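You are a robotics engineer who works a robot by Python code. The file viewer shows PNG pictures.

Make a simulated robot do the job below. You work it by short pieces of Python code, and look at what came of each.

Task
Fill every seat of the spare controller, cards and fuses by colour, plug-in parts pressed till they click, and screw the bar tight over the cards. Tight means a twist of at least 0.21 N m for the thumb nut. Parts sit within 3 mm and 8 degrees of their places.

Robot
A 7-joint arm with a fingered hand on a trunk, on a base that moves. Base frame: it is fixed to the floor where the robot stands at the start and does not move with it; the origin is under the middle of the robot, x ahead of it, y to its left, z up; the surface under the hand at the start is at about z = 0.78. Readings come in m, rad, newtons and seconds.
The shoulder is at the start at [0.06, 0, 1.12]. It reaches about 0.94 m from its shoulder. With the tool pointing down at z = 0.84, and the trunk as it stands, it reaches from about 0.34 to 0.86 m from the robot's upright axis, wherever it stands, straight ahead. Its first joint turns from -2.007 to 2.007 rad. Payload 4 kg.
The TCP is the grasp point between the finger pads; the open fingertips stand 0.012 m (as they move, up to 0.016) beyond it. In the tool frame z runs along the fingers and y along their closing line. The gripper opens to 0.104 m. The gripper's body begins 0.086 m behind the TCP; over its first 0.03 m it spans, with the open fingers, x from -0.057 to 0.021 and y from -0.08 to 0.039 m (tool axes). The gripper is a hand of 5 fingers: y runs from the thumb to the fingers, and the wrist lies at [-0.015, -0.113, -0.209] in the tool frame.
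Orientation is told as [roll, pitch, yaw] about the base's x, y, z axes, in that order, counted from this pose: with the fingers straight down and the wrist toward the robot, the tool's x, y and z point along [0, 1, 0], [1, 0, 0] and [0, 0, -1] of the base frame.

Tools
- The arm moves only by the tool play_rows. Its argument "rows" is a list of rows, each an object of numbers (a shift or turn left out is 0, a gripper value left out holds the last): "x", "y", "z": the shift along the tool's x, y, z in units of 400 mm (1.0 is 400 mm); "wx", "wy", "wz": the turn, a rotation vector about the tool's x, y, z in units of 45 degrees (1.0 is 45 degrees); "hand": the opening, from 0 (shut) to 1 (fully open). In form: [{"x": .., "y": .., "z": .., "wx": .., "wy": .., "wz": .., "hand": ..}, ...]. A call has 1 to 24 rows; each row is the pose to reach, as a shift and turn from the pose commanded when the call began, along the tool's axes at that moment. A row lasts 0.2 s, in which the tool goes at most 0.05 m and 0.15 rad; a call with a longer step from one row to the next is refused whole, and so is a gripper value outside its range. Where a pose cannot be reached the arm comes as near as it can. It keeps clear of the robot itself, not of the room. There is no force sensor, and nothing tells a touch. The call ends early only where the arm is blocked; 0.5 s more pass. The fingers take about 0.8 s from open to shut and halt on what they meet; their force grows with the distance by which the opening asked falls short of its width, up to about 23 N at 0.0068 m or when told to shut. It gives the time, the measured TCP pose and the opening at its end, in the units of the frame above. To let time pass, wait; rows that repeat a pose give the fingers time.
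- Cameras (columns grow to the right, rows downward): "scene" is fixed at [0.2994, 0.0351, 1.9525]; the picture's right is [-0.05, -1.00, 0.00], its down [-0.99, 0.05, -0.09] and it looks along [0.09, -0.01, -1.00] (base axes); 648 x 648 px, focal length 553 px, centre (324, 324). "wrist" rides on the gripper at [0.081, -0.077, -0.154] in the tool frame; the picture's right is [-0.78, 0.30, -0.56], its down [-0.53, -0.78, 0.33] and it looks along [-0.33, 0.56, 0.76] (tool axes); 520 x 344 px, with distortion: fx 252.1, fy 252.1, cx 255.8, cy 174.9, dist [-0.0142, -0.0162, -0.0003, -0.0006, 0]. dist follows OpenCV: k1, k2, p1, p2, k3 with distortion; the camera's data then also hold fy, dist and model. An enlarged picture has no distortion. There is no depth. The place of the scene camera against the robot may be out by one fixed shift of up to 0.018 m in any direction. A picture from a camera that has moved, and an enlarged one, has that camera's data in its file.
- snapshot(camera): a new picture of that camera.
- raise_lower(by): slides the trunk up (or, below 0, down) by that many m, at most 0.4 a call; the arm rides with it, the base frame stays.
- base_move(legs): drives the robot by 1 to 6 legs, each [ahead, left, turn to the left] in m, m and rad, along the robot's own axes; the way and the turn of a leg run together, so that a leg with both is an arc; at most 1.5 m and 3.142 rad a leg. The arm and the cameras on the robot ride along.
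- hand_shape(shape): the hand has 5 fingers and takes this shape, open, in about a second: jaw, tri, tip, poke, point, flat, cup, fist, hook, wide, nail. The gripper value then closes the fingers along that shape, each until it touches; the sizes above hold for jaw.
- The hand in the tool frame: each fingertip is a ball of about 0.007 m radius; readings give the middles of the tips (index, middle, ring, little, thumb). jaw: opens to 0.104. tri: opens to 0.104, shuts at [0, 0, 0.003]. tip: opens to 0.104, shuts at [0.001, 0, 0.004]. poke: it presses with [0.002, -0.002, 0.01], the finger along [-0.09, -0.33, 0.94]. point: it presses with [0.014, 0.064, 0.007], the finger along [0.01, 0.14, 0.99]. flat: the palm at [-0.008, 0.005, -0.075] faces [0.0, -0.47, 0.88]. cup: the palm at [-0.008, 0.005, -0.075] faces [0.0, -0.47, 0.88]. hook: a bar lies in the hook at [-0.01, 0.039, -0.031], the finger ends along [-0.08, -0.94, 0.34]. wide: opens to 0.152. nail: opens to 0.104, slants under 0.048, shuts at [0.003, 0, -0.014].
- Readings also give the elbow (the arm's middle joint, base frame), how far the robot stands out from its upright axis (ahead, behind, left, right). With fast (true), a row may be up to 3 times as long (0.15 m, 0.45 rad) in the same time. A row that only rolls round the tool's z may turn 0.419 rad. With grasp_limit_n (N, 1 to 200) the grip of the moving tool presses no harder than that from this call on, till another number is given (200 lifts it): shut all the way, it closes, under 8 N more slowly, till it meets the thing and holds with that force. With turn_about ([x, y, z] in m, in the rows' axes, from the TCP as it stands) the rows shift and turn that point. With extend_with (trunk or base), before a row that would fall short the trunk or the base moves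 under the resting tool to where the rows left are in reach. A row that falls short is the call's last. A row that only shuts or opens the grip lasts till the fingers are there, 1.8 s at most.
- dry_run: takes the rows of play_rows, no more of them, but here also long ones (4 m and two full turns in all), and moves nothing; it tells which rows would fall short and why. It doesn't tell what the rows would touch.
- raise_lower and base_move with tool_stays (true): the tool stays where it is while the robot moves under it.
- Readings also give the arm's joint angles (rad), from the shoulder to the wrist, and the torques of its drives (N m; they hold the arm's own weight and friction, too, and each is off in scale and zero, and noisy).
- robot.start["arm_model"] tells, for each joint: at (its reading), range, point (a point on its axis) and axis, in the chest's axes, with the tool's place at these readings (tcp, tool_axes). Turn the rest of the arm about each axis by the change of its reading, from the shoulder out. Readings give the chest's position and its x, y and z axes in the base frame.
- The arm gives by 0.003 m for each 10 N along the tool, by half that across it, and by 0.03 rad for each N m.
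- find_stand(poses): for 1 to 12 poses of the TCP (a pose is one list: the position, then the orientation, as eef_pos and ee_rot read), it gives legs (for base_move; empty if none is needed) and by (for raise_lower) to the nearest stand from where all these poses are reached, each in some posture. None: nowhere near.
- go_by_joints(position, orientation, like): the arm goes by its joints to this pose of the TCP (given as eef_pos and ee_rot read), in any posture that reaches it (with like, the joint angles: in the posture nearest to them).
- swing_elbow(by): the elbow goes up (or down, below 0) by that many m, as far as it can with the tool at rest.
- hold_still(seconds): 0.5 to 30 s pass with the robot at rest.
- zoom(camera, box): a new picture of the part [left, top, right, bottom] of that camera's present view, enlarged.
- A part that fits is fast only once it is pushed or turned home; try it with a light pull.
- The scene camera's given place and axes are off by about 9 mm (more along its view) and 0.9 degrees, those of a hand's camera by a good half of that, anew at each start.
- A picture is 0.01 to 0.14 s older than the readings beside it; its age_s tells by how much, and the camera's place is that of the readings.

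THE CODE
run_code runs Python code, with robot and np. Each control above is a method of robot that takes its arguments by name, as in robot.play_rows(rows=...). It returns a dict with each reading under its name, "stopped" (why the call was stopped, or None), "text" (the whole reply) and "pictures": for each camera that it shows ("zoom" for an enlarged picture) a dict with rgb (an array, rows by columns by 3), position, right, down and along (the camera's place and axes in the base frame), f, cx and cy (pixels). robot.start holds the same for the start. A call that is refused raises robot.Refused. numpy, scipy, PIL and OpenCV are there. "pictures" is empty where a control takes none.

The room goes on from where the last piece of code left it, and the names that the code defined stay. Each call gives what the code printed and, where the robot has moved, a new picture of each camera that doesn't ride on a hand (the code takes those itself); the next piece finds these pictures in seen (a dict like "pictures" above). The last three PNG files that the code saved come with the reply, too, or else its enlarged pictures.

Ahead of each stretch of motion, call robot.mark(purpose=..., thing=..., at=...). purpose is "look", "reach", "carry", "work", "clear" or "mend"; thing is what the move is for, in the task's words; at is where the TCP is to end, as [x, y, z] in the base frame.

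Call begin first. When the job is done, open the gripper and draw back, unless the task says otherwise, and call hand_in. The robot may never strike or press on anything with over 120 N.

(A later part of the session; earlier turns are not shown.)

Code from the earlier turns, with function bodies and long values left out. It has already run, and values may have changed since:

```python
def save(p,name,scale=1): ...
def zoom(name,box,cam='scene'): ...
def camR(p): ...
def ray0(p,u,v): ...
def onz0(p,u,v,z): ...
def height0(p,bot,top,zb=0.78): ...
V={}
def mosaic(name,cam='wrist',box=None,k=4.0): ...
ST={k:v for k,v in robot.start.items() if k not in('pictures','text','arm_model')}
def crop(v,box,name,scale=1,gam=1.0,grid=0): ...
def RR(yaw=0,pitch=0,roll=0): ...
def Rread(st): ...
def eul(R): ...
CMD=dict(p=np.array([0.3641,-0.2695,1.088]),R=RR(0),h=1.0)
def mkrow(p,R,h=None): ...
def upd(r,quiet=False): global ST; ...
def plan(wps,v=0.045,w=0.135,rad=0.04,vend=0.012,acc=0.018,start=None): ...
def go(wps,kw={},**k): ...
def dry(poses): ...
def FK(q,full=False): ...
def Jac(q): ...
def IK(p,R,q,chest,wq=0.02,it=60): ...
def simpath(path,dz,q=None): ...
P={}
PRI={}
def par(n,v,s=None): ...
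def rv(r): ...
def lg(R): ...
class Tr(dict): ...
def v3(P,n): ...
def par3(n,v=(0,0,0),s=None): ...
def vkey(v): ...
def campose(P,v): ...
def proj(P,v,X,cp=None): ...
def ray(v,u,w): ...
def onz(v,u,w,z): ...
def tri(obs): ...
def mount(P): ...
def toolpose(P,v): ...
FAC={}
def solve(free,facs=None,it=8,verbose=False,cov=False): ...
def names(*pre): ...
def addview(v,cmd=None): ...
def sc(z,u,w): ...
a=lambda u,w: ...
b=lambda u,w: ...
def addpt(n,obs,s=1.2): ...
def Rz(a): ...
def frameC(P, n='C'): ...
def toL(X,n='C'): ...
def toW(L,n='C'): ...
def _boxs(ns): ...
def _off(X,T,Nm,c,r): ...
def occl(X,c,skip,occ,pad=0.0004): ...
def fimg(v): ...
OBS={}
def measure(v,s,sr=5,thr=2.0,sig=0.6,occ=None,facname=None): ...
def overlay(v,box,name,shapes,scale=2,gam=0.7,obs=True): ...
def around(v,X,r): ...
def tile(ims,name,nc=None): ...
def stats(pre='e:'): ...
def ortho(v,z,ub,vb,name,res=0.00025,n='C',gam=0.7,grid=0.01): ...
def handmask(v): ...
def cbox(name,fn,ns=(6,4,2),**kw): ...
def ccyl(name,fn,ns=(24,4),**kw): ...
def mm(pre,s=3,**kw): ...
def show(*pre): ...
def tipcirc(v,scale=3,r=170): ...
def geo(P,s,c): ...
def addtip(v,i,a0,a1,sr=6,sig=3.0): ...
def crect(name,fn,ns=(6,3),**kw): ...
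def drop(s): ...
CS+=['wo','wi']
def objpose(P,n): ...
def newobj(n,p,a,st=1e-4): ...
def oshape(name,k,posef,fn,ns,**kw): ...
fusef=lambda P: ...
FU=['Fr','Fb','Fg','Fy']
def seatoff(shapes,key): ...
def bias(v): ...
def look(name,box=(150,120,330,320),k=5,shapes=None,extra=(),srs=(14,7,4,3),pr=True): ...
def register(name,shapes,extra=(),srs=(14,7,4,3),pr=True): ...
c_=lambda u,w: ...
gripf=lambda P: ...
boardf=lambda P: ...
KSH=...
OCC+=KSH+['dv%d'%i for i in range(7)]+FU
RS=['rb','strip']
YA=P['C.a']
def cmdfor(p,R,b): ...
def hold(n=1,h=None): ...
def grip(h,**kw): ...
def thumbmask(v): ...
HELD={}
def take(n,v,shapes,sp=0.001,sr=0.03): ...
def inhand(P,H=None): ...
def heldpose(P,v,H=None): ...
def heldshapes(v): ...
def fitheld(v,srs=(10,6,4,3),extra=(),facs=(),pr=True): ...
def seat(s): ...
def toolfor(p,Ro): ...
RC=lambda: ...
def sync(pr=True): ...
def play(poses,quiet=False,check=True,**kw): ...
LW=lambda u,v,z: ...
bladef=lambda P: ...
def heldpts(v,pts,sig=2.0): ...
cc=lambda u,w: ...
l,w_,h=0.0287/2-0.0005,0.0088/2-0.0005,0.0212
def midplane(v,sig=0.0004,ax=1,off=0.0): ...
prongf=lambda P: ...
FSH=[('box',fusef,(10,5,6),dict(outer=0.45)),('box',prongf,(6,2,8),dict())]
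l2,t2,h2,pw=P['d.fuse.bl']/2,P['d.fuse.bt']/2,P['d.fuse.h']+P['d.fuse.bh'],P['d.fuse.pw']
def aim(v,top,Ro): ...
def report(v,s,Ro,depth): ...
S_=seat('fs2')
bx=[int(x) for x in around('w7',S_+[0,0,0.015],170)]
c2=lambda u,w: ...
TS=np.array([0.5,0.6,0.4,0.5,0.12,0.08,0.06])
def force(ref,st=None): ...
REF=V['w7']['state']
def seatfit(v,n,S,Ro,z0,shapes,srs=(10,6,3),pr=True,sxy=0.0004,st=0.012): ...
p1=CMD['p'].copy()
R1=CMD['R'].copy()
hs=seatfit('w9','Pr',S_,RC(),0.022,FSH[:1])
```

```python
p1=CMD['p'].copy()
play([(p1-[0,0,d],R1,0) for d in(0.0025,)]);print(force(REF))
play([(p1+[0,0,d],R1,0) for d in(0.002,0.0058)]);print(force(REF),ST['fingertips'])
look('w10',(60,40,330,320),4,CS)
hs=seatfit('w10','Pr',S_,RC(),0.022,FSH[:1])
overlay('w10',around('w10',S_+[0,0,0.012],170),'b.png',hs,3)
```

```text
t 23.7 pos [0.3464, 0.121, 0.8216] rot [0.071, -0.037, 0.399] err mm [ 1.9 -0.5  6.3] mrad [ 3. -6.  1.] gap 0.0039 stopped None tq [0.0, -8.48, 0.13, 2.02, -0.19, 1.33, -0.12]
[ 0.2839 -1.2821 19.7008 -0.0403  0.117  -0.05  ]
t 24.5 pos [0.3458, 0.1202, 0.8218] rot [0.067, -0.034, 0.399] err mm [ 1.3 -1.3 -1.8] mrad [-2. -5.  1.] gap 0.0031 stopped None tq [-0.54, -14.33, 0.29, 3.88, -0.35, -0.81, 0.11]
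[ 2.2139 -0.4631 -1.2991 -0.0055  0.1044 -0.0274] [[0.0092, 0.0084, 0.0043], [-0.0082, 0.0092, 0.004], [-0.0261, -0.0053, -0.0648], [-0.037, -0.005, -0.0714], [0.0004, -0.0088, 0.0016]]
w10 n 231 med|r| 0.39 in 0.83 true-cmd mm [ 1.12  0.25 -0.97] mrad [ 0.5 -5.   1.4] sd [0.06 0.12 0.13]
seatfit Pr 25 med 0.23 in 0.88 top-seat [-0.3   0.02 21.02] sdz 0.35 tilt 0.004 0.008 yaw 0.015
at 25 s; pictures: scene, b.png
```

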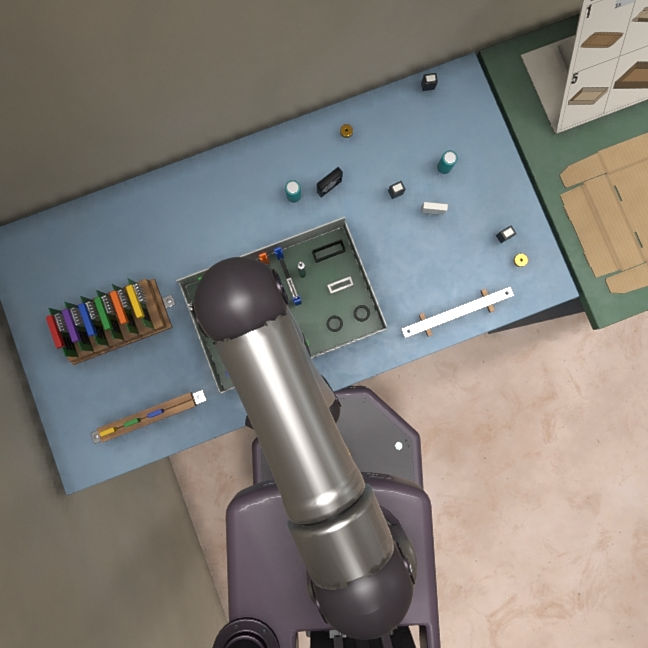

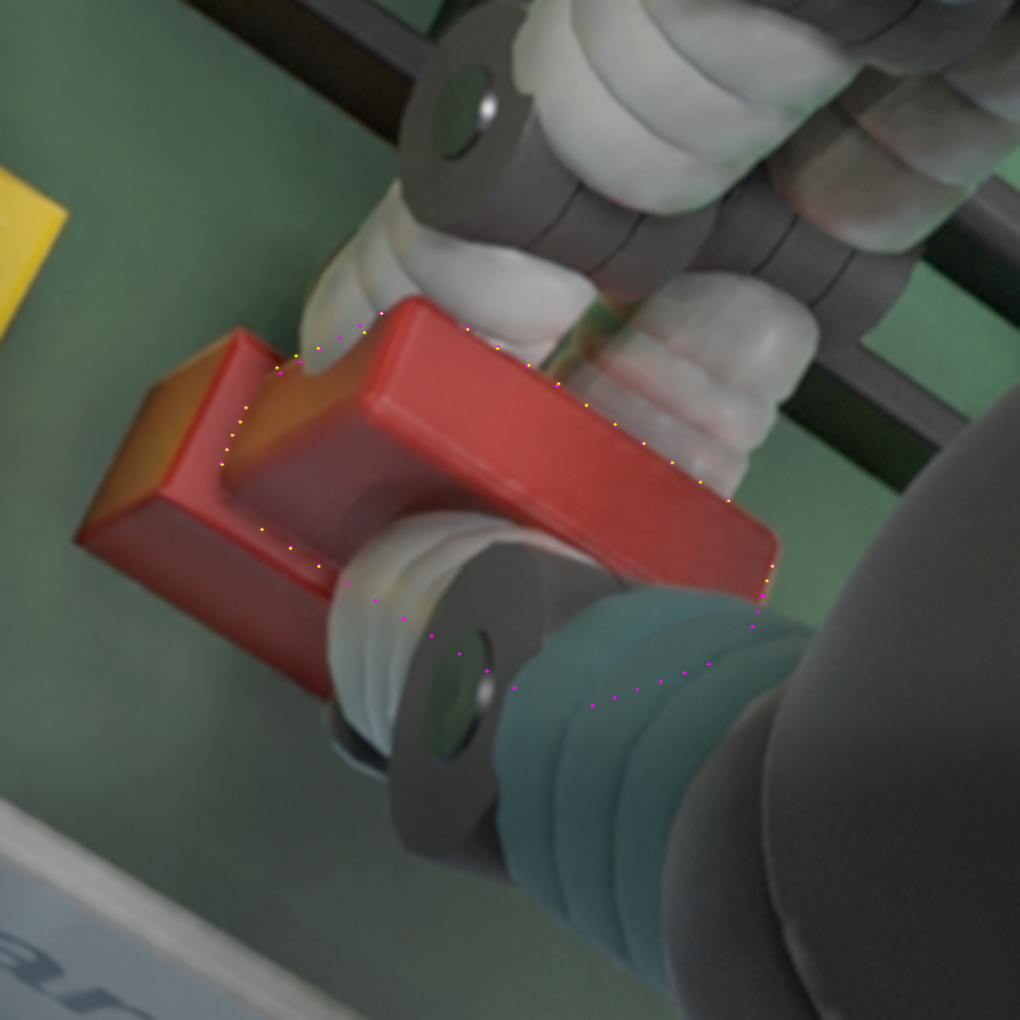

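```python
play([(CMD['p']+[0,0,0.0014],R1,0)]);F=force(REF);print(F)
look('w11',(120,120,330,320),4,CS)
hs=seatfit('w11','Pr',S_,RC(),0.022,FSH[:1])
```

```text
t 25.1 pos [0.3456, 0.12, 0.822] rot [0.067, -0.034, 0.399] err mm [ 1.1 -1.5 -3. ] mrad [-2. -5.  1.] gap 0.003 stopped None tq [-0.96, -15.27, 0.1, 4.58, -0.39, -0.78, 0.17]
[ 3.2907  0.0559 -3.8455  0.0098  0.0317 -0.0023]
w11 n 123 med|r| 0.38 in 0.83 true-cmd mm [ 0.7   0.37 -1.91] mrad [-5.1 -6.5 -1.5] sd [0.11 0.23 0.22]
seatfit Pr 24 med 0.17 in 0.88 top-seat [-0.51 -0.16 21.09] sdz 0.32 tilt 0.003 0.014 yaw 0.01
at 25 s; pictures: scene, 315_zoom.png, 316_zoom.png, 317_zoom.png
```

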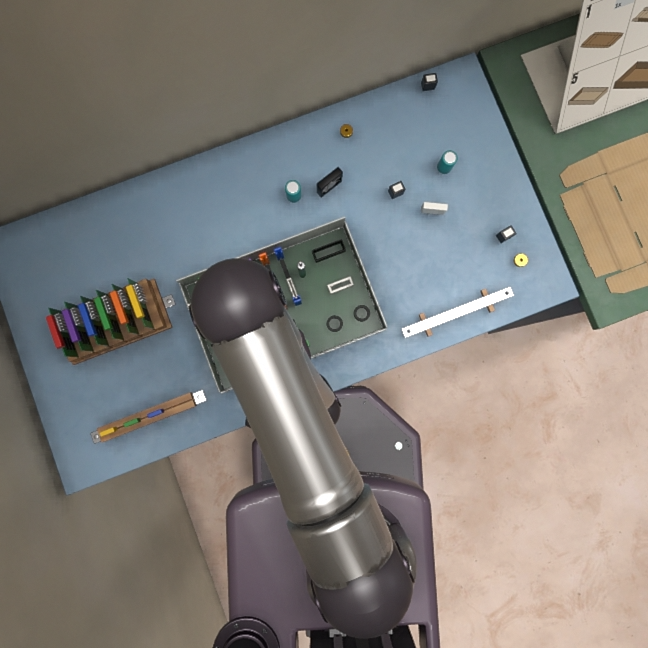

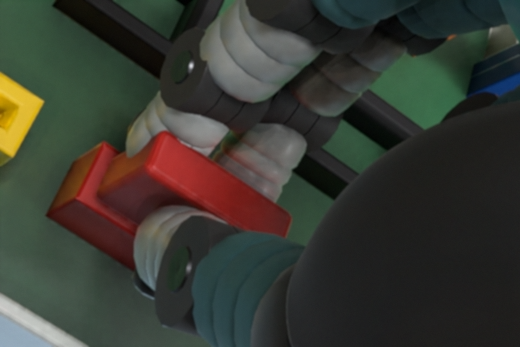

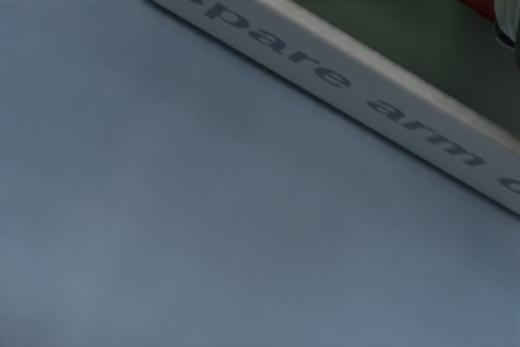

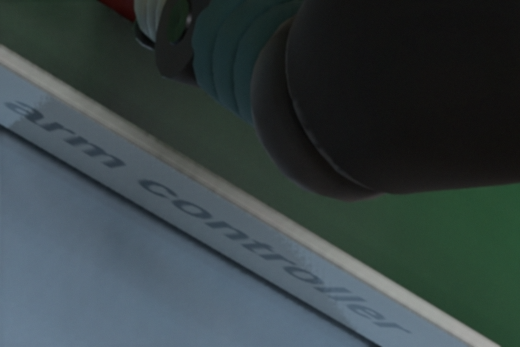

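```python
def tidy(keep=('s0',)):
    for v in list(V)[:-3]:
        if v not in keep: V[v].pop('g',None)
def seated(n,S,Ro,z0,k,fn,ns,**kw):
    a_=np.arctan2(Ro[1,1],Ro[0,1]);L=toL(S+[0,0,z0])
    def pf(P):
        o,R=frameC(P);return o+R@L,Rz(a_-np.pi/2)
    oshape(n,k,pf,fn,ns,**kw);OCC.append(n)
def release(h,dz=0,rows=2):
    p=CMD['p']+[0,0,dz];HELD.clear()
    return [(p,CMD['R'].copy(),h)]*rows
seated('Xr',S_,RC(),0.0211,'box',fusef,(4,2,2));FREE=FU[1:]
def tofuse(n,colour,prev):
    g=v3(P,n+'.p')+[0,0,-0.0065];gp,gR=cmdfor(g,RR(YA),(np.array([0.0002,0.0003,0.0]),np.array([0.003,0.003,-0.002])))
    robot.mark(purpose='clear',thing=prev,at=(CMD['p']+[0,0,0.03]).tolist())
    play(release(0.2,-0.0012,1),grasp_limit_n=6)
    robot.mark(purpose='reach',thing=colour+' fuse',at=g.tolist())
    u0=toL(CMD['p'])[0]*1000
    go([(CMD['p']+[0,0,0.02],None,0.2,0.03),(LW(min(u0,-125),-86,0.872),gR,0.2),(LW(-185,-92,0.87),gR,0.2),(gp+[0,0,0.035],gR,0.2),(gp,gR,0.2,0.018)],rad=0.03)
    v='g'+n;look(v,(0,60,330,320),4,FREE+RS+KSH);p,R=toolpose(P,v);print('grasp error',((toL(p)-toL(g))*1000).round(2));tidy()
    return v,g
v,g=tofuse('Fb','blue','red fuse')
overlay(v,around(v,g,200),'b.png',FREE,2)
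```

```text
t 25.9 pos [0.3439, 0.1206, 0.8242] rot [0.07, -0.03, 0.399] err mm [-0.6 -0.9  0.4] mrad [-1.  0.  1.] gap 0.0147 stopped None tq [-0.05, -15.48, -0.23, 2.88, 0.0, -0.79, 0.11]
t 28.4 pos [0.2395, 0.3714, 0.8142] rot [-0.004, 0.0, 0.324] err mm [-0.3 -0.2 -0.6] mrad [-1.  2.  1.] gap 0.0214 stopped None tq [-0.17, -16.98, 0.95, -0.38, -0.16, -0.88, 0.1]
gFb n 135 med|r| 0.36 in 0.81 true-cmd mm [ 0.42  0.67 -0.21] mrad [-0.   3.  -0.7] sd [0.06 0.18 0.07]
grasp error [-0.28  0.33 -0.21]
at 28 s; pictures: scene, b.png
```

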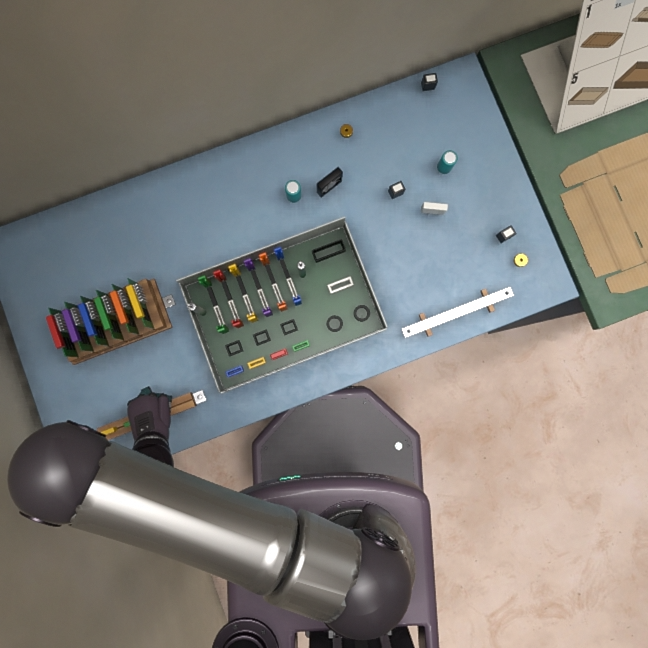

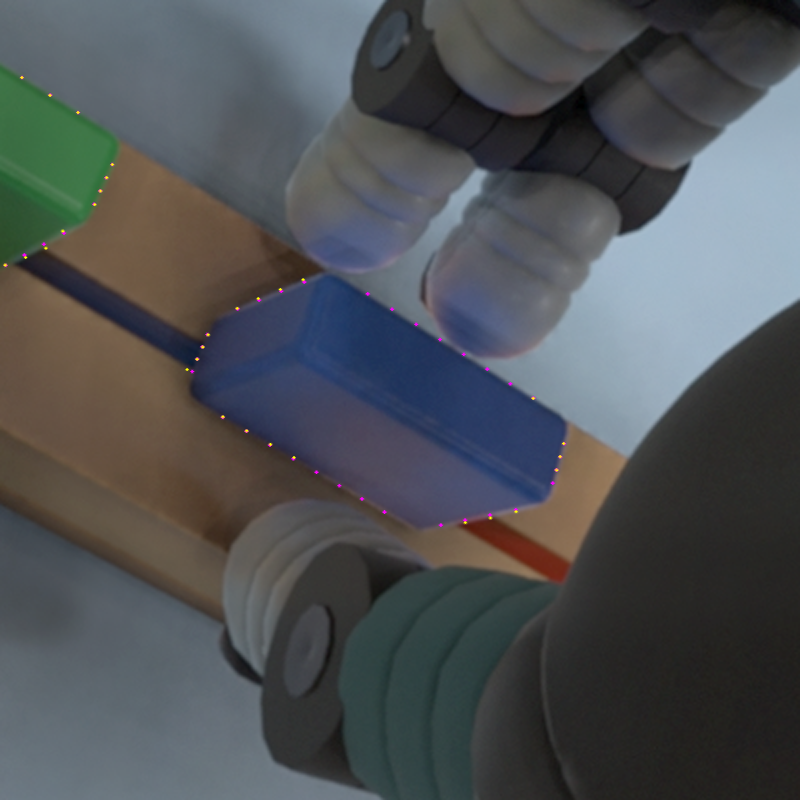

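```python
def carryfuse(n,colour,v,i):
    global S_
    r=grip(0.0,grasp_limit_n=6);take(n,v,FSH,0.0015,0.05);FREE.remove(n)
    S_=seat('fs%d'%i);tp,tR=toolfor(S_+[0,0,0.0336+0.004],RC());tp,tR=cmdfor(tp,RR(YA),(np.array([0.0005,0.0012,-0.0002]),np.array([0,0,-0.001])))
    robot.mark(purpose='carry',thing=colour+' fuse',at=(tp-[0,0,0.016]).tolist())
    us=toL(S_)[0]*1000
    wp=[(CMD['p']+[0,0,0.018],None,0,0.02),(CMD['p']+[0,0,0.055],None,0),(LW(-180,-90,0.88),None,0),(LW(max(us-10,-130),-88,0.878),tR,0),(tp+[0,0,0.012],tR,0),(tp,tR,0,0.012)]
    go(wp,rad=0.03);print(ST['fingertips'])
    v='h'+n;look(v,(40,20,330,320),4,CS+RS+KSH)
    hs=fitheld(v,srs=(10,6,4,3),facs=midplane(v,0.0006));report(v,S_,RC(),0.0336)
    overlay(v,around(v,S_+[0,0,0.015],170),'b.png',hs,3);return v
v=carryfuse('Fb','blue',v,0)
```

```text
t 29.6 pos [0.2414, 0.3719, 0.8135] rot [-0.002, 0.0, 0.321] err mm [ 1.6  0.3 -1.3] mrad [ 1.  2. -2.] gap 0.0045 stopped None tq [-0.42, -17.26, 1.3, 0.01, -0.08, -0.64, 0.07]
tips [0.0094, 0.0093, 0.0052] [-0.0091, 0.0087, 0.0041] [-0.0004, -0.0112, 0.0025]
t 32.0 pos [0.3156, 0.2111, 0.8372] rot [-0.001, -0.002, 0.322] err mm [-0.  -0.9 -1.2] mrad [-0. -2.  0.] gap 0.0055 stopped None tq [-0.3, -15.85, 0.29, 1.54, 0.14, -0.78, 0.0]
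[[0.0084, 0.0093, 0.0037], [-0.0091, 0.0087, 0.0041], [-0.025, -0.0047, -0.0652], [-0.0377, -0.0063, -0.0693], [-0.0004, -0.0112, 0.0025]]
hFb n 129 med|r| 0.47 in 0.79 true-cmd mm [ 0.54 -0.83 -1.61] mrad [-1.5 -1.8  0.9] sd [0.1  0.11 0.17]
held n 39 med|r| 0.24 in 0.82 p [-0.32 -1.27 -7.6 ] r [  3.  -8. -10.] sd [0.19 0.18 0.31] [3. 4. 5.]
top-seat [ 1.97 -1.59 37.08] rot(u,v,z) mrad [ 5. -6.  9.] foot [ 2.16 -1.43  3.48]
at 32 s; pictures: scene, b.png
```

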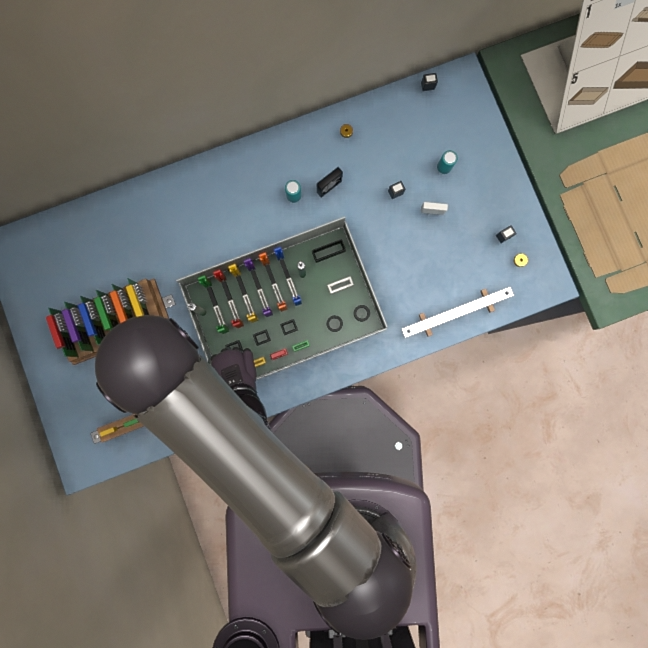

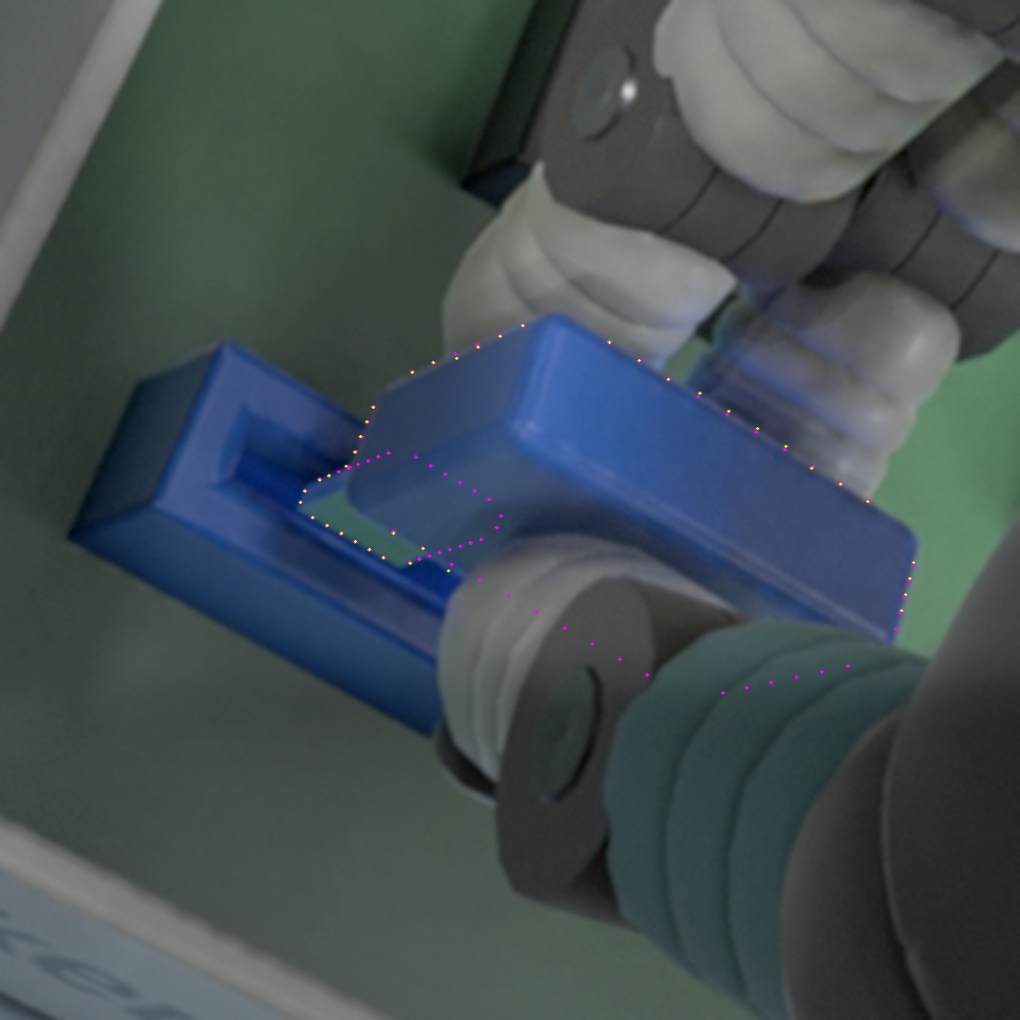

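```python
def insert(v,name,S,Ro,total,zs,d1,over,lim,shapes,key,pull=0.0022,stat=None,step=0.003):
    "total: part top to foot bottom; zs: top over seat when home; d1: depth lowered with the gentle grip; over: press beyond home"
    global REF,HOME
    REF=V[v]['state'];p1,R1=aim(v,S+[0,0,total],Ro);HOME=p1-[0,0,total-zs]
    robot.mark(purpose='work',thing=name,at=HOME.tolist())
    z0=CMD['p'][2]-p1[2];n=max(1,int(round(d1/step)))
    play([(p1+[0,0,min(z0,0.002)],R1,0)]+[(p1-[0,0,d1*k/n],R1,0) for k in range(1,n+1)]);F=force(REF);print('F',F[:3].round(1))
    if F[2]>9: print('resists early');return False
    rest=total-zs-d1+over;n=max(1,int(round(rest/step)))
    play([(p1-[0,0,d1+rest*k/n],R1,0) for k in range(1,n+1)],grasp_limit_n=lim);F=force(REF);print('F',F[:3].round(1),ST['fingertips'][0:2])
    v2='p'+key;look(v2,(40,20,330,320),4,stat or CS+RS+KSH);hs=seatfit(v2,'P'+key,S,Ro,zs,shapes)
    overlay(v2,around(v2,S+[0,0,zs/2],170),'b.png',hs,3);return v2
def pullcheck(v2,S,Ro,zs,shapes,key,pull=0.002,stat=None):
    up=bias(v2)[0][2]-V_BIAS+pull;p1=CMD['p'].copy();R1=CMD['R'].copy()
    play([(p1+[0,0,up*0.6],R1,0),(p1+[0,0,up],R1,0)]);F=force(REF);print('pull F',F[:3].round(1))
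    v3_='q'+key;look(v3_,(100,80,330,320),4,stat or CS+RS+KSH);hs=seatfit(v3_,'P'+key,S,Ro,zs,shapes)
    overlay(v3_,around(v3_,S+[0,0,zs/2],170),'c.png',hs,2);return P['P'+key+'.p2']-S[2],F
V_BIAS=bias(v)[0][2]
v2=insert(v,'blue fuse',S_,RC(),0.0336,0.0211,0.006,0.0065,18,FSH[:1],'Fb')
if v2 and abs(P['PFb.p2']-S_[2]-0.0211)<0.001: pullcheck(v2,S_,RC(),0.0211,FSH[:1],'Fb')
```

```text
t 33.0 pos [0.3176, 0.2138, 0.8291] rot [0.008, 0.004, 0.312] err mm [ 1.1 -0.6  0.2] mrad [ 3. -0. -1.] gap 0.0053 stopped None tq [-0.56, -14.01, 0.63, 1.44, -0.02, -0.45, 0.06]
F [ 0.2 -0.8  4. ]
t 34.0 pos [0.319, 0.2135, 0.8202] rot [0.007, 0.004, 0.312] err mm [ 2.5 -0.9  4.3] mrad [ 2. -0. -1.] gap 0.0036 stopped None tq [-0.64, -11.37, 1.18, 1.41, -0.39, 0.5, 0.07]
F [ 1.  -2.  11.9] [[0.0093, 0.0081, 0.0046], [-0.0084, 0.0078, 0.0024]]
pFb n 90 med|r| 0.51 in 0.78 true-cmd mm [0.96 0.19 3.88] mrad [ 2.5 -1.8 -1.3] sd [0.1  0.12 0.18]
seatfit PFb 26 med 0.26 in 0.85 top-seat [-0.48  0.82 21.08] sdz 0.30 tilt -0.01 0.008 yaw 0.005
t 34.7 pos [0.3183, 0.213, 0.8215] rot [0.007, 0.006, 0.313] err mm [ 1.8 -1.4 -1.9] mrad [1. 2. 0.] gap 0.0029 stopped None tq [-0.85, -16.56, 1.63, 2.74, -0.25, -0.9, 0.13]
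pull F [ 3.2 -0.6 -5.8]
qFb n 55 med|r| 0.56 in 0.78 true-cmd mm [ 0.15 -0.16 -2.43] mrad [ 1.2 -1.4  0.3] sd [0.16 0.28 0.21]
seatfit PFb 26 med 0.21 in 0.81 top-seat [-0.17  0.2  20.82] sdz 0.30 tilt -0.002 0.007 yaw 0.005
at 35 s; pictures: scene, b.png, c.png
```

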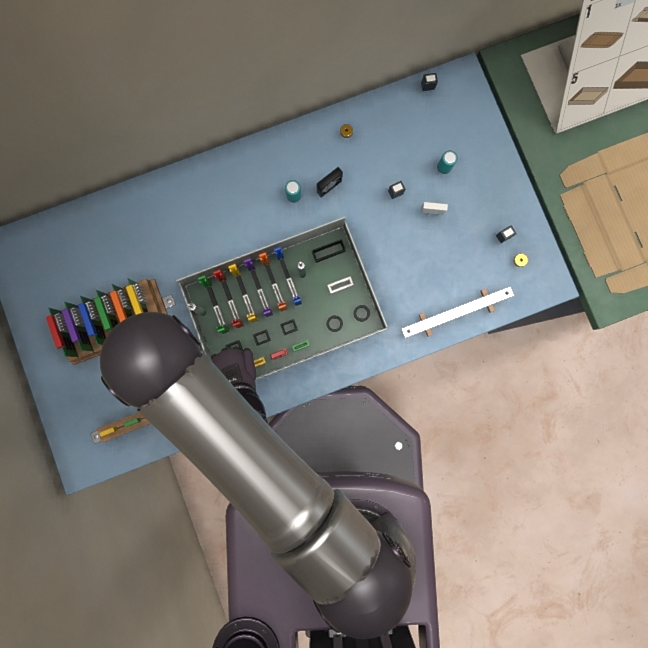

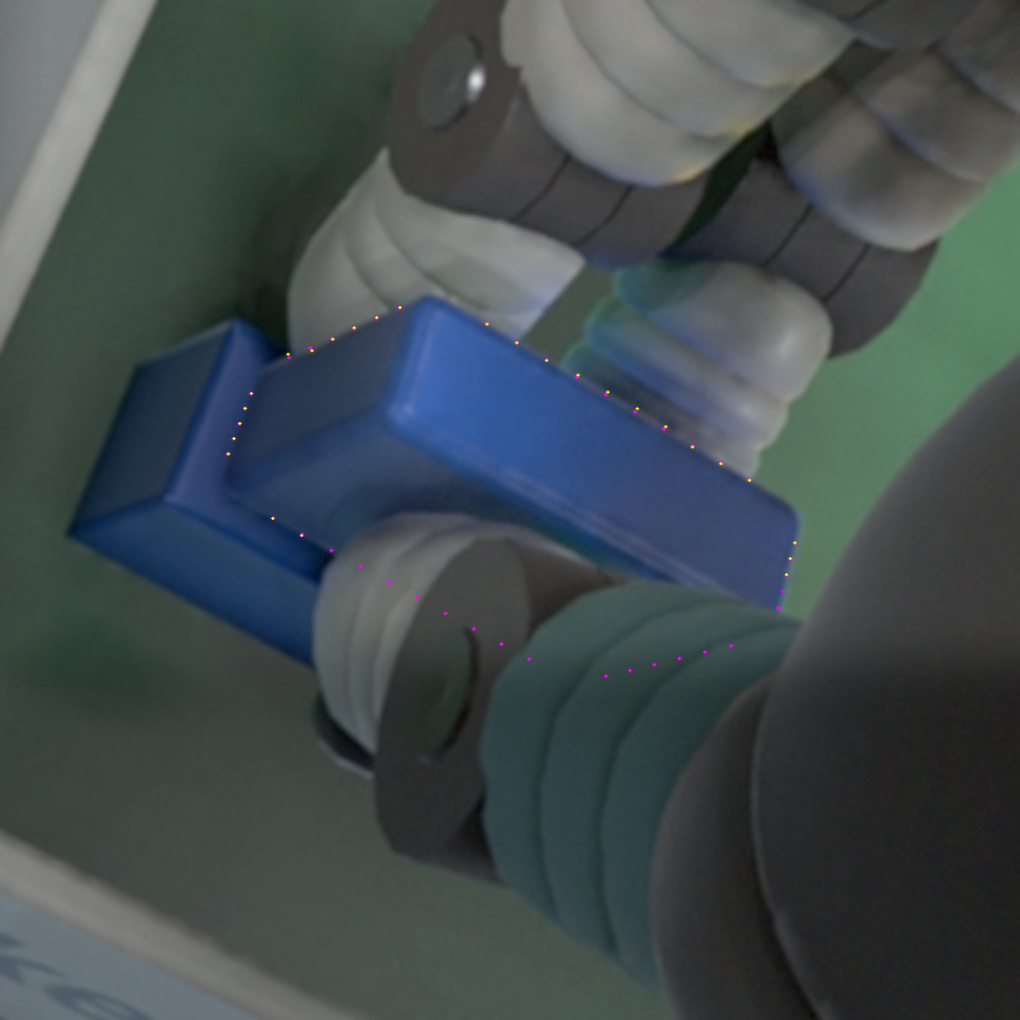

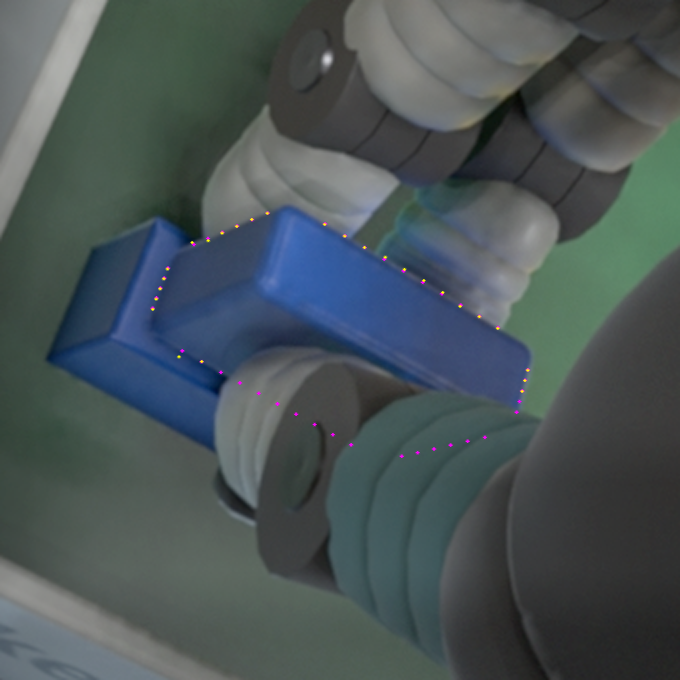

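```python
seated('Xb',S_,RC(),0.0211,'box',fusef,(4,2,2))
def tofuse(n,colour,prev):
    g=v3(P,n+'.p')+[0,0,-0.0065];gp,gR=cmdfor(g,RR(YA),(np.array([0.0002,0.0005,0.0]),np.array([0.001,0.003,-0.001])))
    robot.mark(purpose='clear',thing=prev,at=(CMD['p']+[0,0,0.03]).tolist())
    play(release(0.2,-0.0015,1))
    robot.mark(purpose='reach',thing=colour+' fuse',at=g.tolist())
    u0=toL(CMD['p'])[0]*1000
    wp=[(CMD['p']+[0,0,0.02],None,0.2,0.03),(LW(u0-8,-90,0.868),gR,0.2),(LW(-185,-90,0.87),gR,0.2),(gp+[0,0,0.035],gR,0.2),(gp,gR,0.2,0.018)]
    go(wp,rad=0.03)
    v='g'+n;look(v,(0,60,330,320),4,FREE+RS+KSH);p,R=toolpose(P,v);e=(toL(p)-toL(g))*1000;print('grasp error',e.round(2));tidy()
    overlay(v,around(v,g,200),'a.png',FREE,1.5)
    assert np.abs(e).max()<1.6
    return v,g
v,g=tofuse('Fg','green','blue fuse')
v=carryfuse('Fg','green',v,3)
```

```text
t 35.4 pos [0.3174, 0.2145, 0.8218] rot [0.009, 0.009, 0.315] err mm [ 0.9  0.1 -0.1] mrad [2. 5. 2.] gap 0.0107 stopped None tq [-0.28, -16.08, 0.39, 1.78, 0.13, -0.71, 0.03]
t 37.9 pos [0.2222, 0.4188, 0.8135] rot [-0.004, -0.001, 0.322] err mm [-1.9 -0.  -1.2] mrad [-2.  1.  0.] gap 0.022 stopped None tq [0.48, -18.36, 0.98, -1.38, -0.26, -0.77, 0.09]
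gFg n 83 med|r| 0.35 in 0.76 true-cmd mm [-1.34  0.46 -0.53] mrad [-5.7  2.9 -0.9] sd [0.08 0.24 0.13]
grasp error [-0.44 -1.47 -0.53]
t 39.5 pos [0.2234, 0.4194, 0.8153] rot [-0.004, -0.001, 0.322] err mm [-0.7  0.6  0.6] mrad [-2.  1.  0.] gap 0.0067 stopped None tq [-0.6, -17.73, 1.61, -1.08, -0.12, -0.5, 0.07]
tips [0.0092, 0.01, 0.0035] [-0.0095, 0.0102, 0.0043] [0.0002, -0.0097, 0.003]
t 42.6 pos [0.3602, 0.0731, 0.8376] rot [-0.002, -0.001, 0.322] err mm [ 1.1 -1.8 -0.5] mrad [-2. -2.  0.] gap 0.0067 stopped None tq [-0.13, -14.4, -0.6, 2.1, 0.17, -0.97, 0.03]
[[0.008, 0.0101, 0.0028], [-0.0093, 0.0088, 0.0041], [-0.0253, -0.0035, -0.066], [-0.0367, -0.007, -0.0714], [0.0009, -0.0098, 0.0032]]
hFg n 319 med|r| 0.45 in 0.83 true-cmd mm [ 1.07 -0.03 -0.9 ] mrad [-4.1  2.7  1. ] sd [0.06 0.1  0.11]
held n 35 med|r| 0.24 in 0.86 p [-0.43 -0.69 -6.91] r [-45.   6.  49.] sd [0.22 0.22 0.39] [3. 5. 5.]
top-seat [ 1.29 -1.97 36.78] rot(u,v,z) mrad [ 42.   6. -45.] foot [ 1.12 -0.54  3.21]
at 43 s; pictures: scene, a.png, b.png
```

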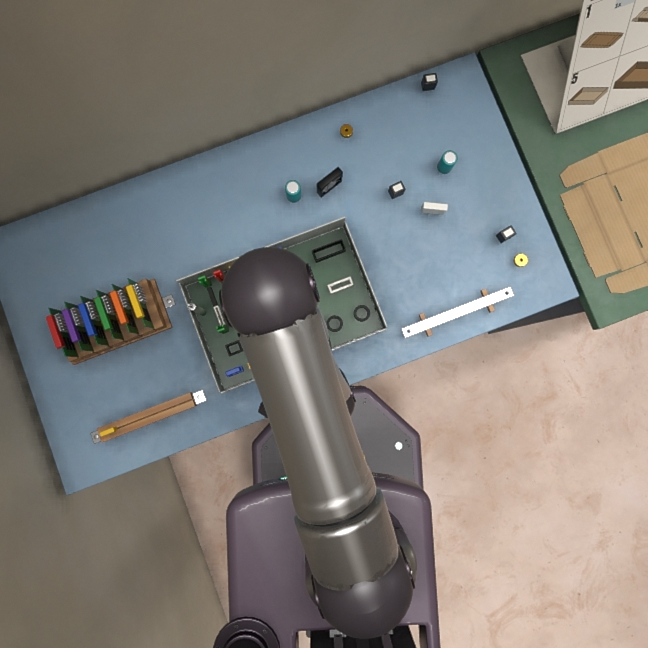

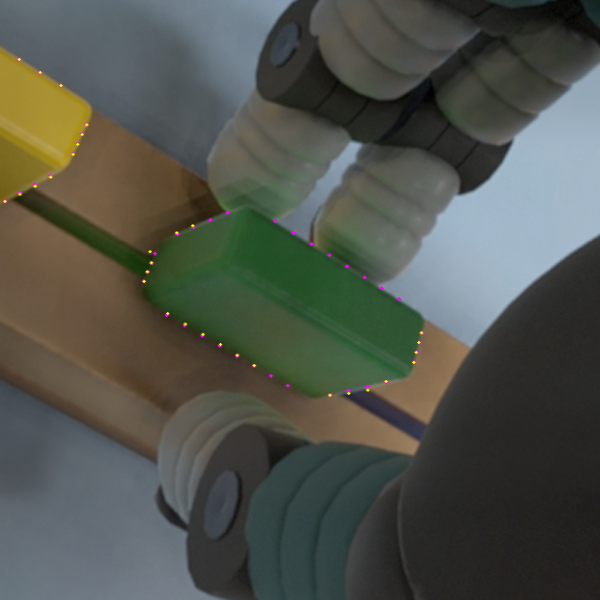

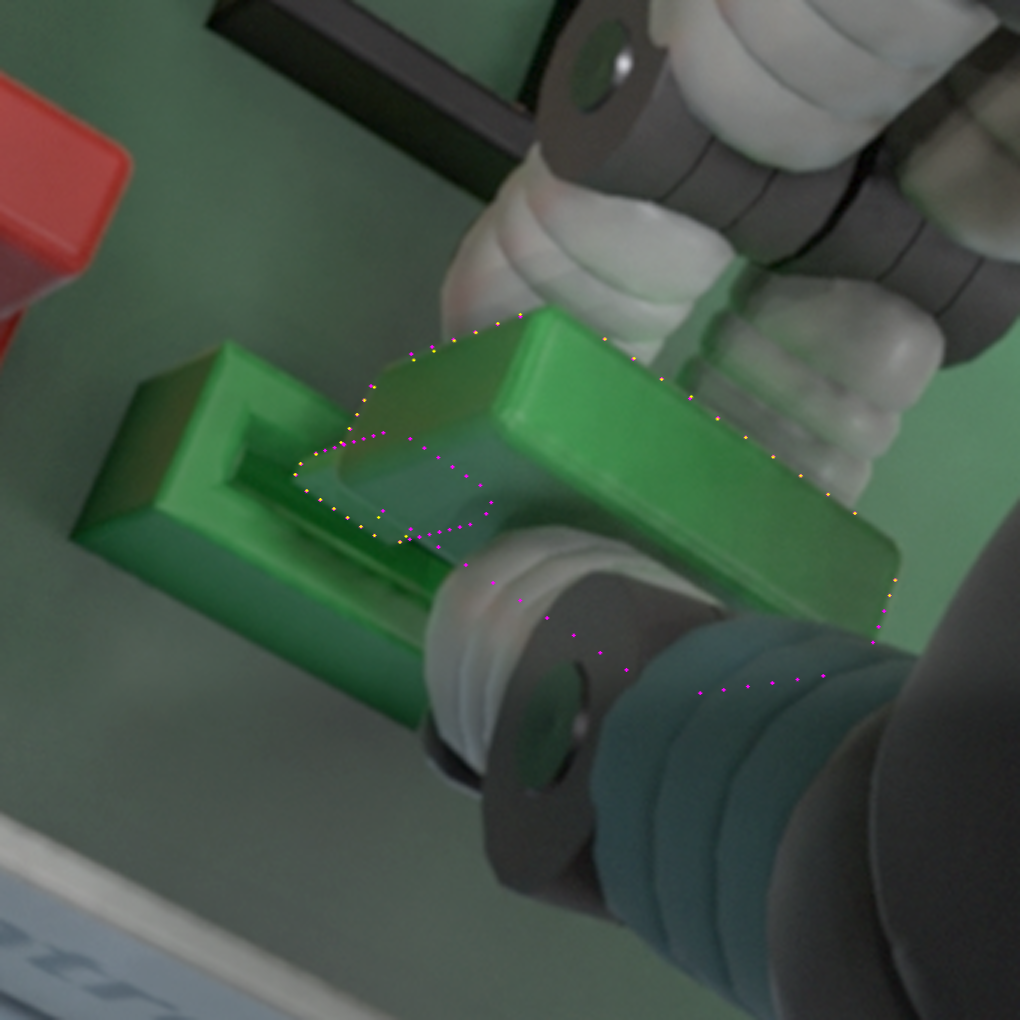

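```python
V_BIAS=bias(v)[0][2]
v2=insert(v,'green fuse',S_,RC(),0.0336,0.0211,0.006,0.0075,18,FSH[:1],'Fg')
if v2 and abs(P['PFg.p2']-S_[2]-0.0211)<0.001: pullcheck(v2,S_,RC(),0.0211,FSH[:1],'Fg')
```

```text
t 43.8 pos [0.3615, 0.0766, 0.8284] rot [-0.006, 0.045, 0.368] err mm [ 1.2 -0.  -0.5] mrad [-2.  2.  1.] gap 0.0066 stopped None tq [-0.29, -13.39, -0.99, 2.51, 0.14, -0.27, 0.09]
F [1.1 0.6 3.2]
t 45.0 pos [0.3627, 0.0767, 0.8192] rot [-0.008, 0.042, 0.368] err mm [2.4 0.1 4.3] mrad [-2. -1.  1.] gap 0.0061 stopped None tq [-0.16, -9.58, 0.0, 1.74, 0.01, 0.98, -0.07]
F [ 0.5 -0.6 17. ] [[0.0093, 0.0099, 0.0029], [-0.0099, 0.0085, 0.0042]]
pFg n 274 med|r| 0.40 in 0.83 true-cmd mm [1.69 0.96 5.09] mrad [-2.9 -1.8  0.9] sd [0.06 0.09 0.09]
seatfit PFg 25 med 0.24 in 0.88 top-seat [-0.33  0.65 21.45] sdz 0.34 tilt -0.004 0.014 yaw -0.001
t 45.7 pos [0.362, 0.0754, 0.8211] rot [-0.007, 0.045, 0.37] err mm [ 1.7 -1.2 -1.8] mrad [-3.  2.  3.] gap 0.0049 stopped None tq [-0.14, -14.96, -0.37, 3.88, 0.02, -0.78, 0.06]
pull F [ 3.1  0.5 -4.9]
qFg n 178 med|r| 0.40 in 0.85 true-cmd mm [ 1.28  0.8  -1.39] mrad [-6.   0.7 -0.1] sd [0.09 0.14 0.12]
seatfit PFg 26 med 0.24 in 0.88 top-seat [-0.33  0.45 21.39] sdz 0.34 tilt -0.005 0.012 yaw -0.003
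at 46 s; pictures: scene, b.png, c.png
```

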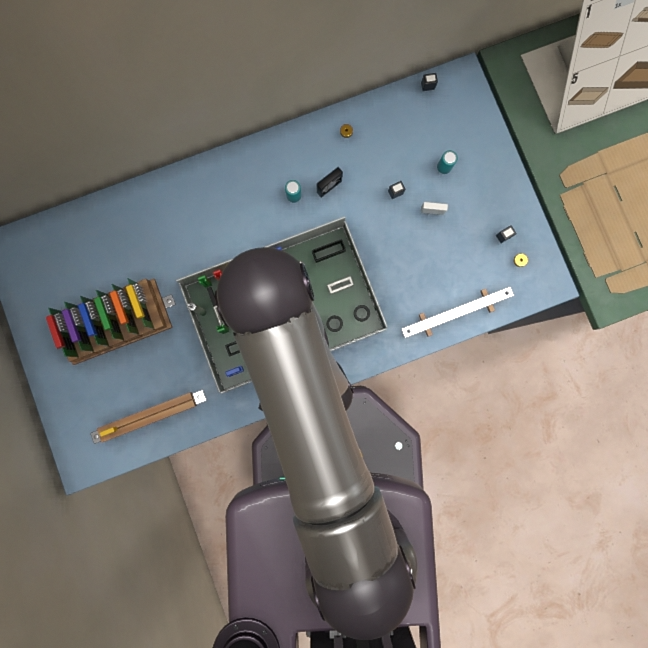

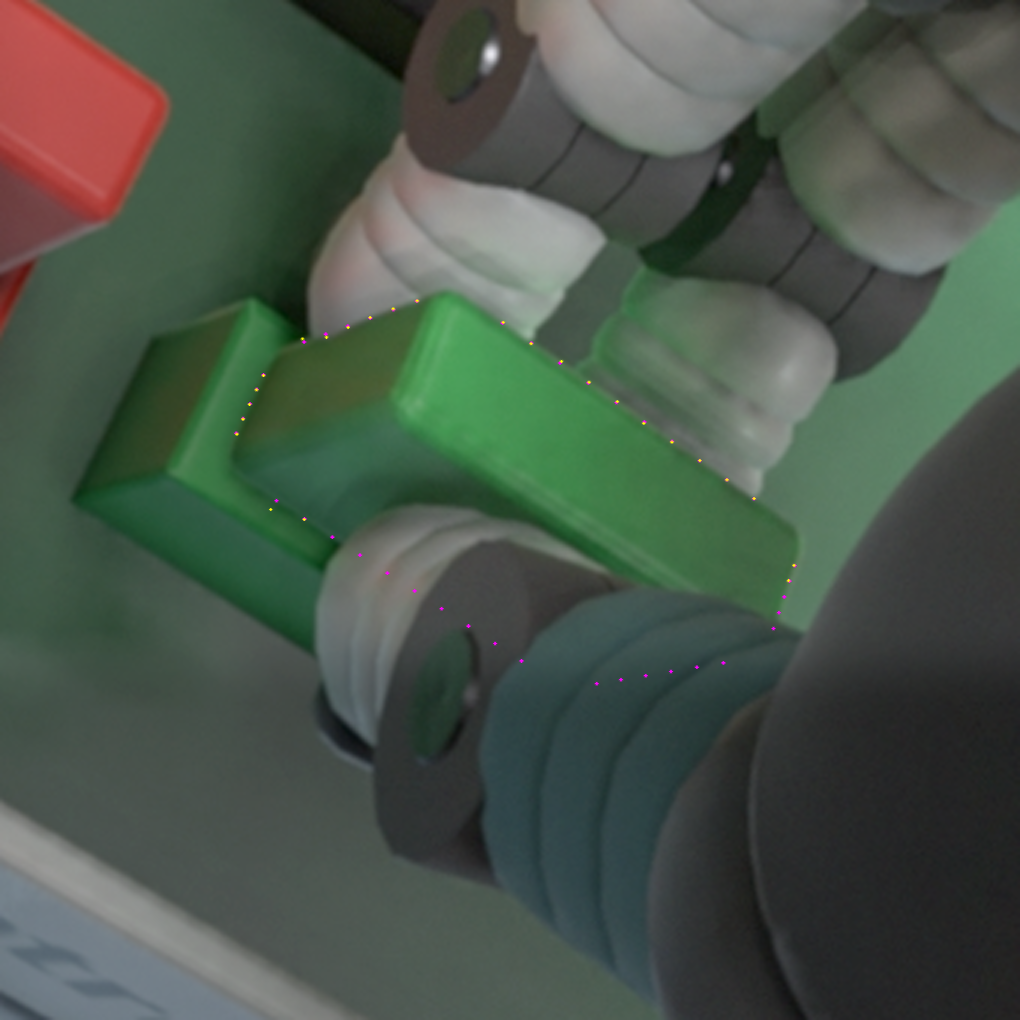

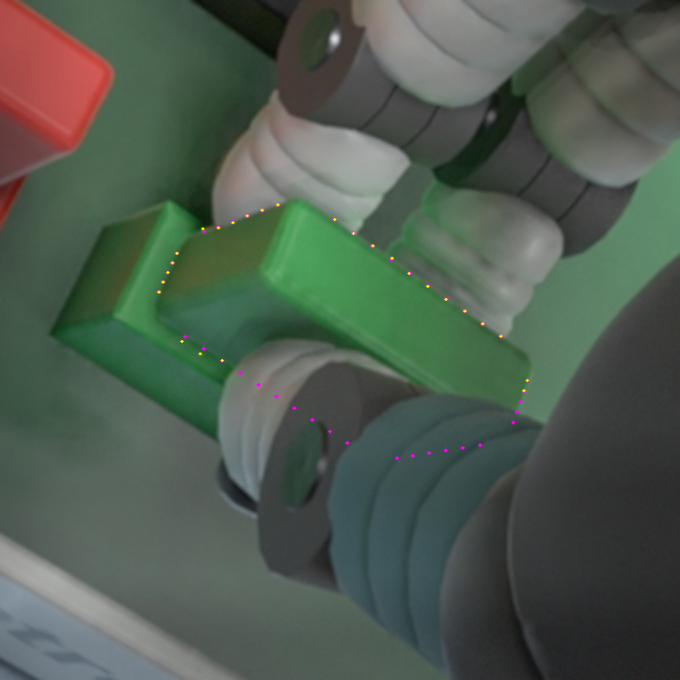

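```python
seated('Xg',S_,RC(),0.0211,'box',fusef,(4,2,2))
def tofuse(n,colour,prev):
    g=v3(P,n+'.p')+[0,0,-0.0065];gp,gR=cmdfor(g,RR(YA),(np.array([-0.001,0.0005,-0.0003]),np.array([-0.004,0.003,-0.001])))
    robot.mark(purpose='clear',thing=prev,at=(CMD['p']+[0,0,0.03]).tolist())
    play(release(0.2,-0.0015,2))
    robot.mark(purpose='reach',thing=colour+' fuse',at=g.tolist())
    u0=toL(CMD['p'])[0]*1000
    wp=[(CMD['p']+[0,0,0.02],None,0.2,0.03),(LW(u0-8,-90,0.868),gR,0.2),(LW(-185,-90,0.87),gR,0.2),(gp+[0,0,0.035],gR,0.2),(gp,gR,0.2,0.018)]
    go(wp,rad=0.03)
    v='g'+n;look(v,(0,60,330,320),4,FREE+RS+KSH);p,R=toolpose(P,v);e=(toL(p)-toL(g))*1000;print('grasp error',e.round(2));tidy()
    overlay(v,around(v,g,200),'a.png',FREE,1.5)
    assert np.abs(e).max()<1.6
    return v,g
v,g=tofuse('Fy','yellow','green fuse')
v=carryfuse('Fy','yellow',v,1)
```

```text
t 46.7 pos [0.3604, 0.0765, 0.822] rot [-0.007, 0.046, 0.368] err mm [ 0.1 -0.1  0.6] mrad [-3.  3.  1.] gap 0.0222 stopped None tq [0.18, -15.6, -0.56, 1.98, 0.05, -0.69, 0.1]
t 50.0 pos [0.2092, 0.4644, 0.8147] rot [0.003, 0.002, 0.323] err mm [-0.4 -1.8 -0.2] mrad [-2.  6.  1.] gap 0.0226 stopped None tq [-0.46, -18.94, 1.07, -2.18, -0.31, -0.65, 0.07]
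gFy n 46 med|r| 0.60 in 0.72 true-cmd mm [-0.3  -1.24  0.58] mrad [-0.9  5.4 12.8] sd [0.15 0.39 0.3 ]
grasp error [1.88 0.11 0.88]
Traceback (most recent call last):
  File "code44", line 15, in <module>
    v,g=tofuse('Fy','yellow','green fuse')
        ~~~~~~^^^^^^^^^^^^^^^^^^^^^^^^^^^^
  File "code44", line 13, in tofuse
    assert np.abs(e).max()<1.6
           ^^^^^^^^^^^^^^^^^^^
AssertionError
at 50 s; pictures: scene, a.png
```

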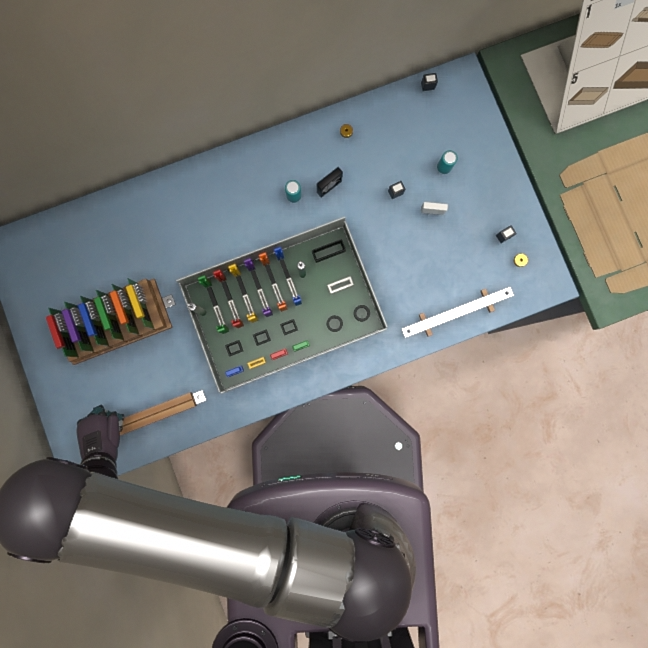

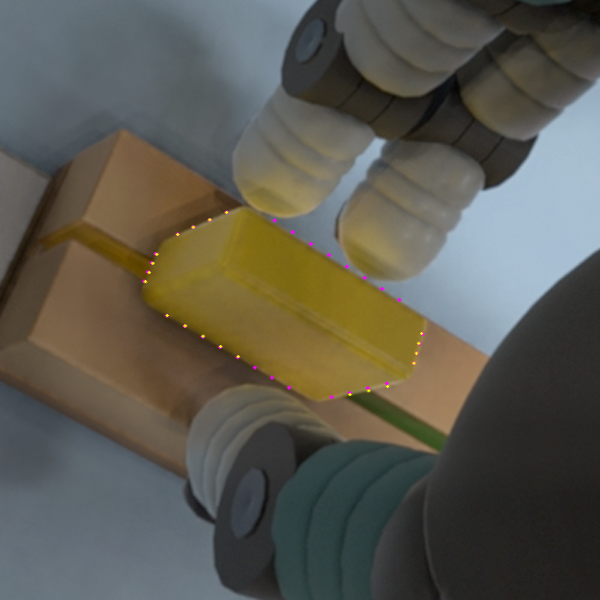

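```python
v='gFy';d=RC()@[-0.0016,0,-0.0005]
play([(CMD['p']+d,CMD['R'],0.15)],grasp_limit_n=6)
for j in range(3): P['Fy.p%d'%j]-=d[j]
v=carryfuse('Fy','yellow',v,1)
for j in range(3): P['Fy.p%d'%j]+=d[j]
```

```text
t 50.7 pos [0.2097, 0.4673, 0.8138] rot [0.003, 0.002, 0.323] err mm [ 0.6 -0.4 -0.6] mrad [-2.  6.  1.] gap 0.017 stopped None tq [0.05, -19.33, 1.48, -2.03, -0.33, -0.78, 0.11]
t 51.7 pos [0.2102, 0.4672, 0.8141] rot [0.003, 0.002, 0.323] err mm [ 1.1 -0.5 -0.3] mrad [-2.  6.  1.] gap 0.0068 stopped None tq [-0.22, -18.86, 1.3, -2.35, -0.25, -0.71, 0.07]
tips [0.009, 0.0102, 0.0037] [-0.0093, 0.0095, 0.0043] [0.0001, -0.0119, 0.0026]
t 54.6 pos [0.3308, 0.1644, 0.8381] rot [0.005, 0.002, 0.323] err mm [ 0.  -1.6 -0.9] mrad [4. 3. 1.] gap 0.0069 stopped None tq [-0.49, -15.89, 0.11, 2.02, 0.13, -0.77, -0.01]
[[0.0085, 0.0093, 0.0042], [-0.0077, 0.009, 0.0036], [-0.0244, -0.0047, -0.0664], [-0.0366, -0.0059, -0.0696], [0.0002, -0.0112, 0.0017]]
hFy n 193 med|r| 0.51 in 0.70 true-cmd mm [-0.18  0.61 -1.57] mrad [5.  1.5 1.9] sd [0.1  0.13 0.24]
held n 38 med|r| 0.20 in 0.95 p [ 0.09 -1.09 -7.67] r [-2. 14. 12.] sd [0.19 0.18 0.33] [3. 4. 5.]
top-seat [ 0.58 -1.75 37.78] rot(u,v,z) mrad [ -6.  17. -19.] foot [ 0.01 -1.96  4.18]
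at 55 s; pictures: scene, b.png
```

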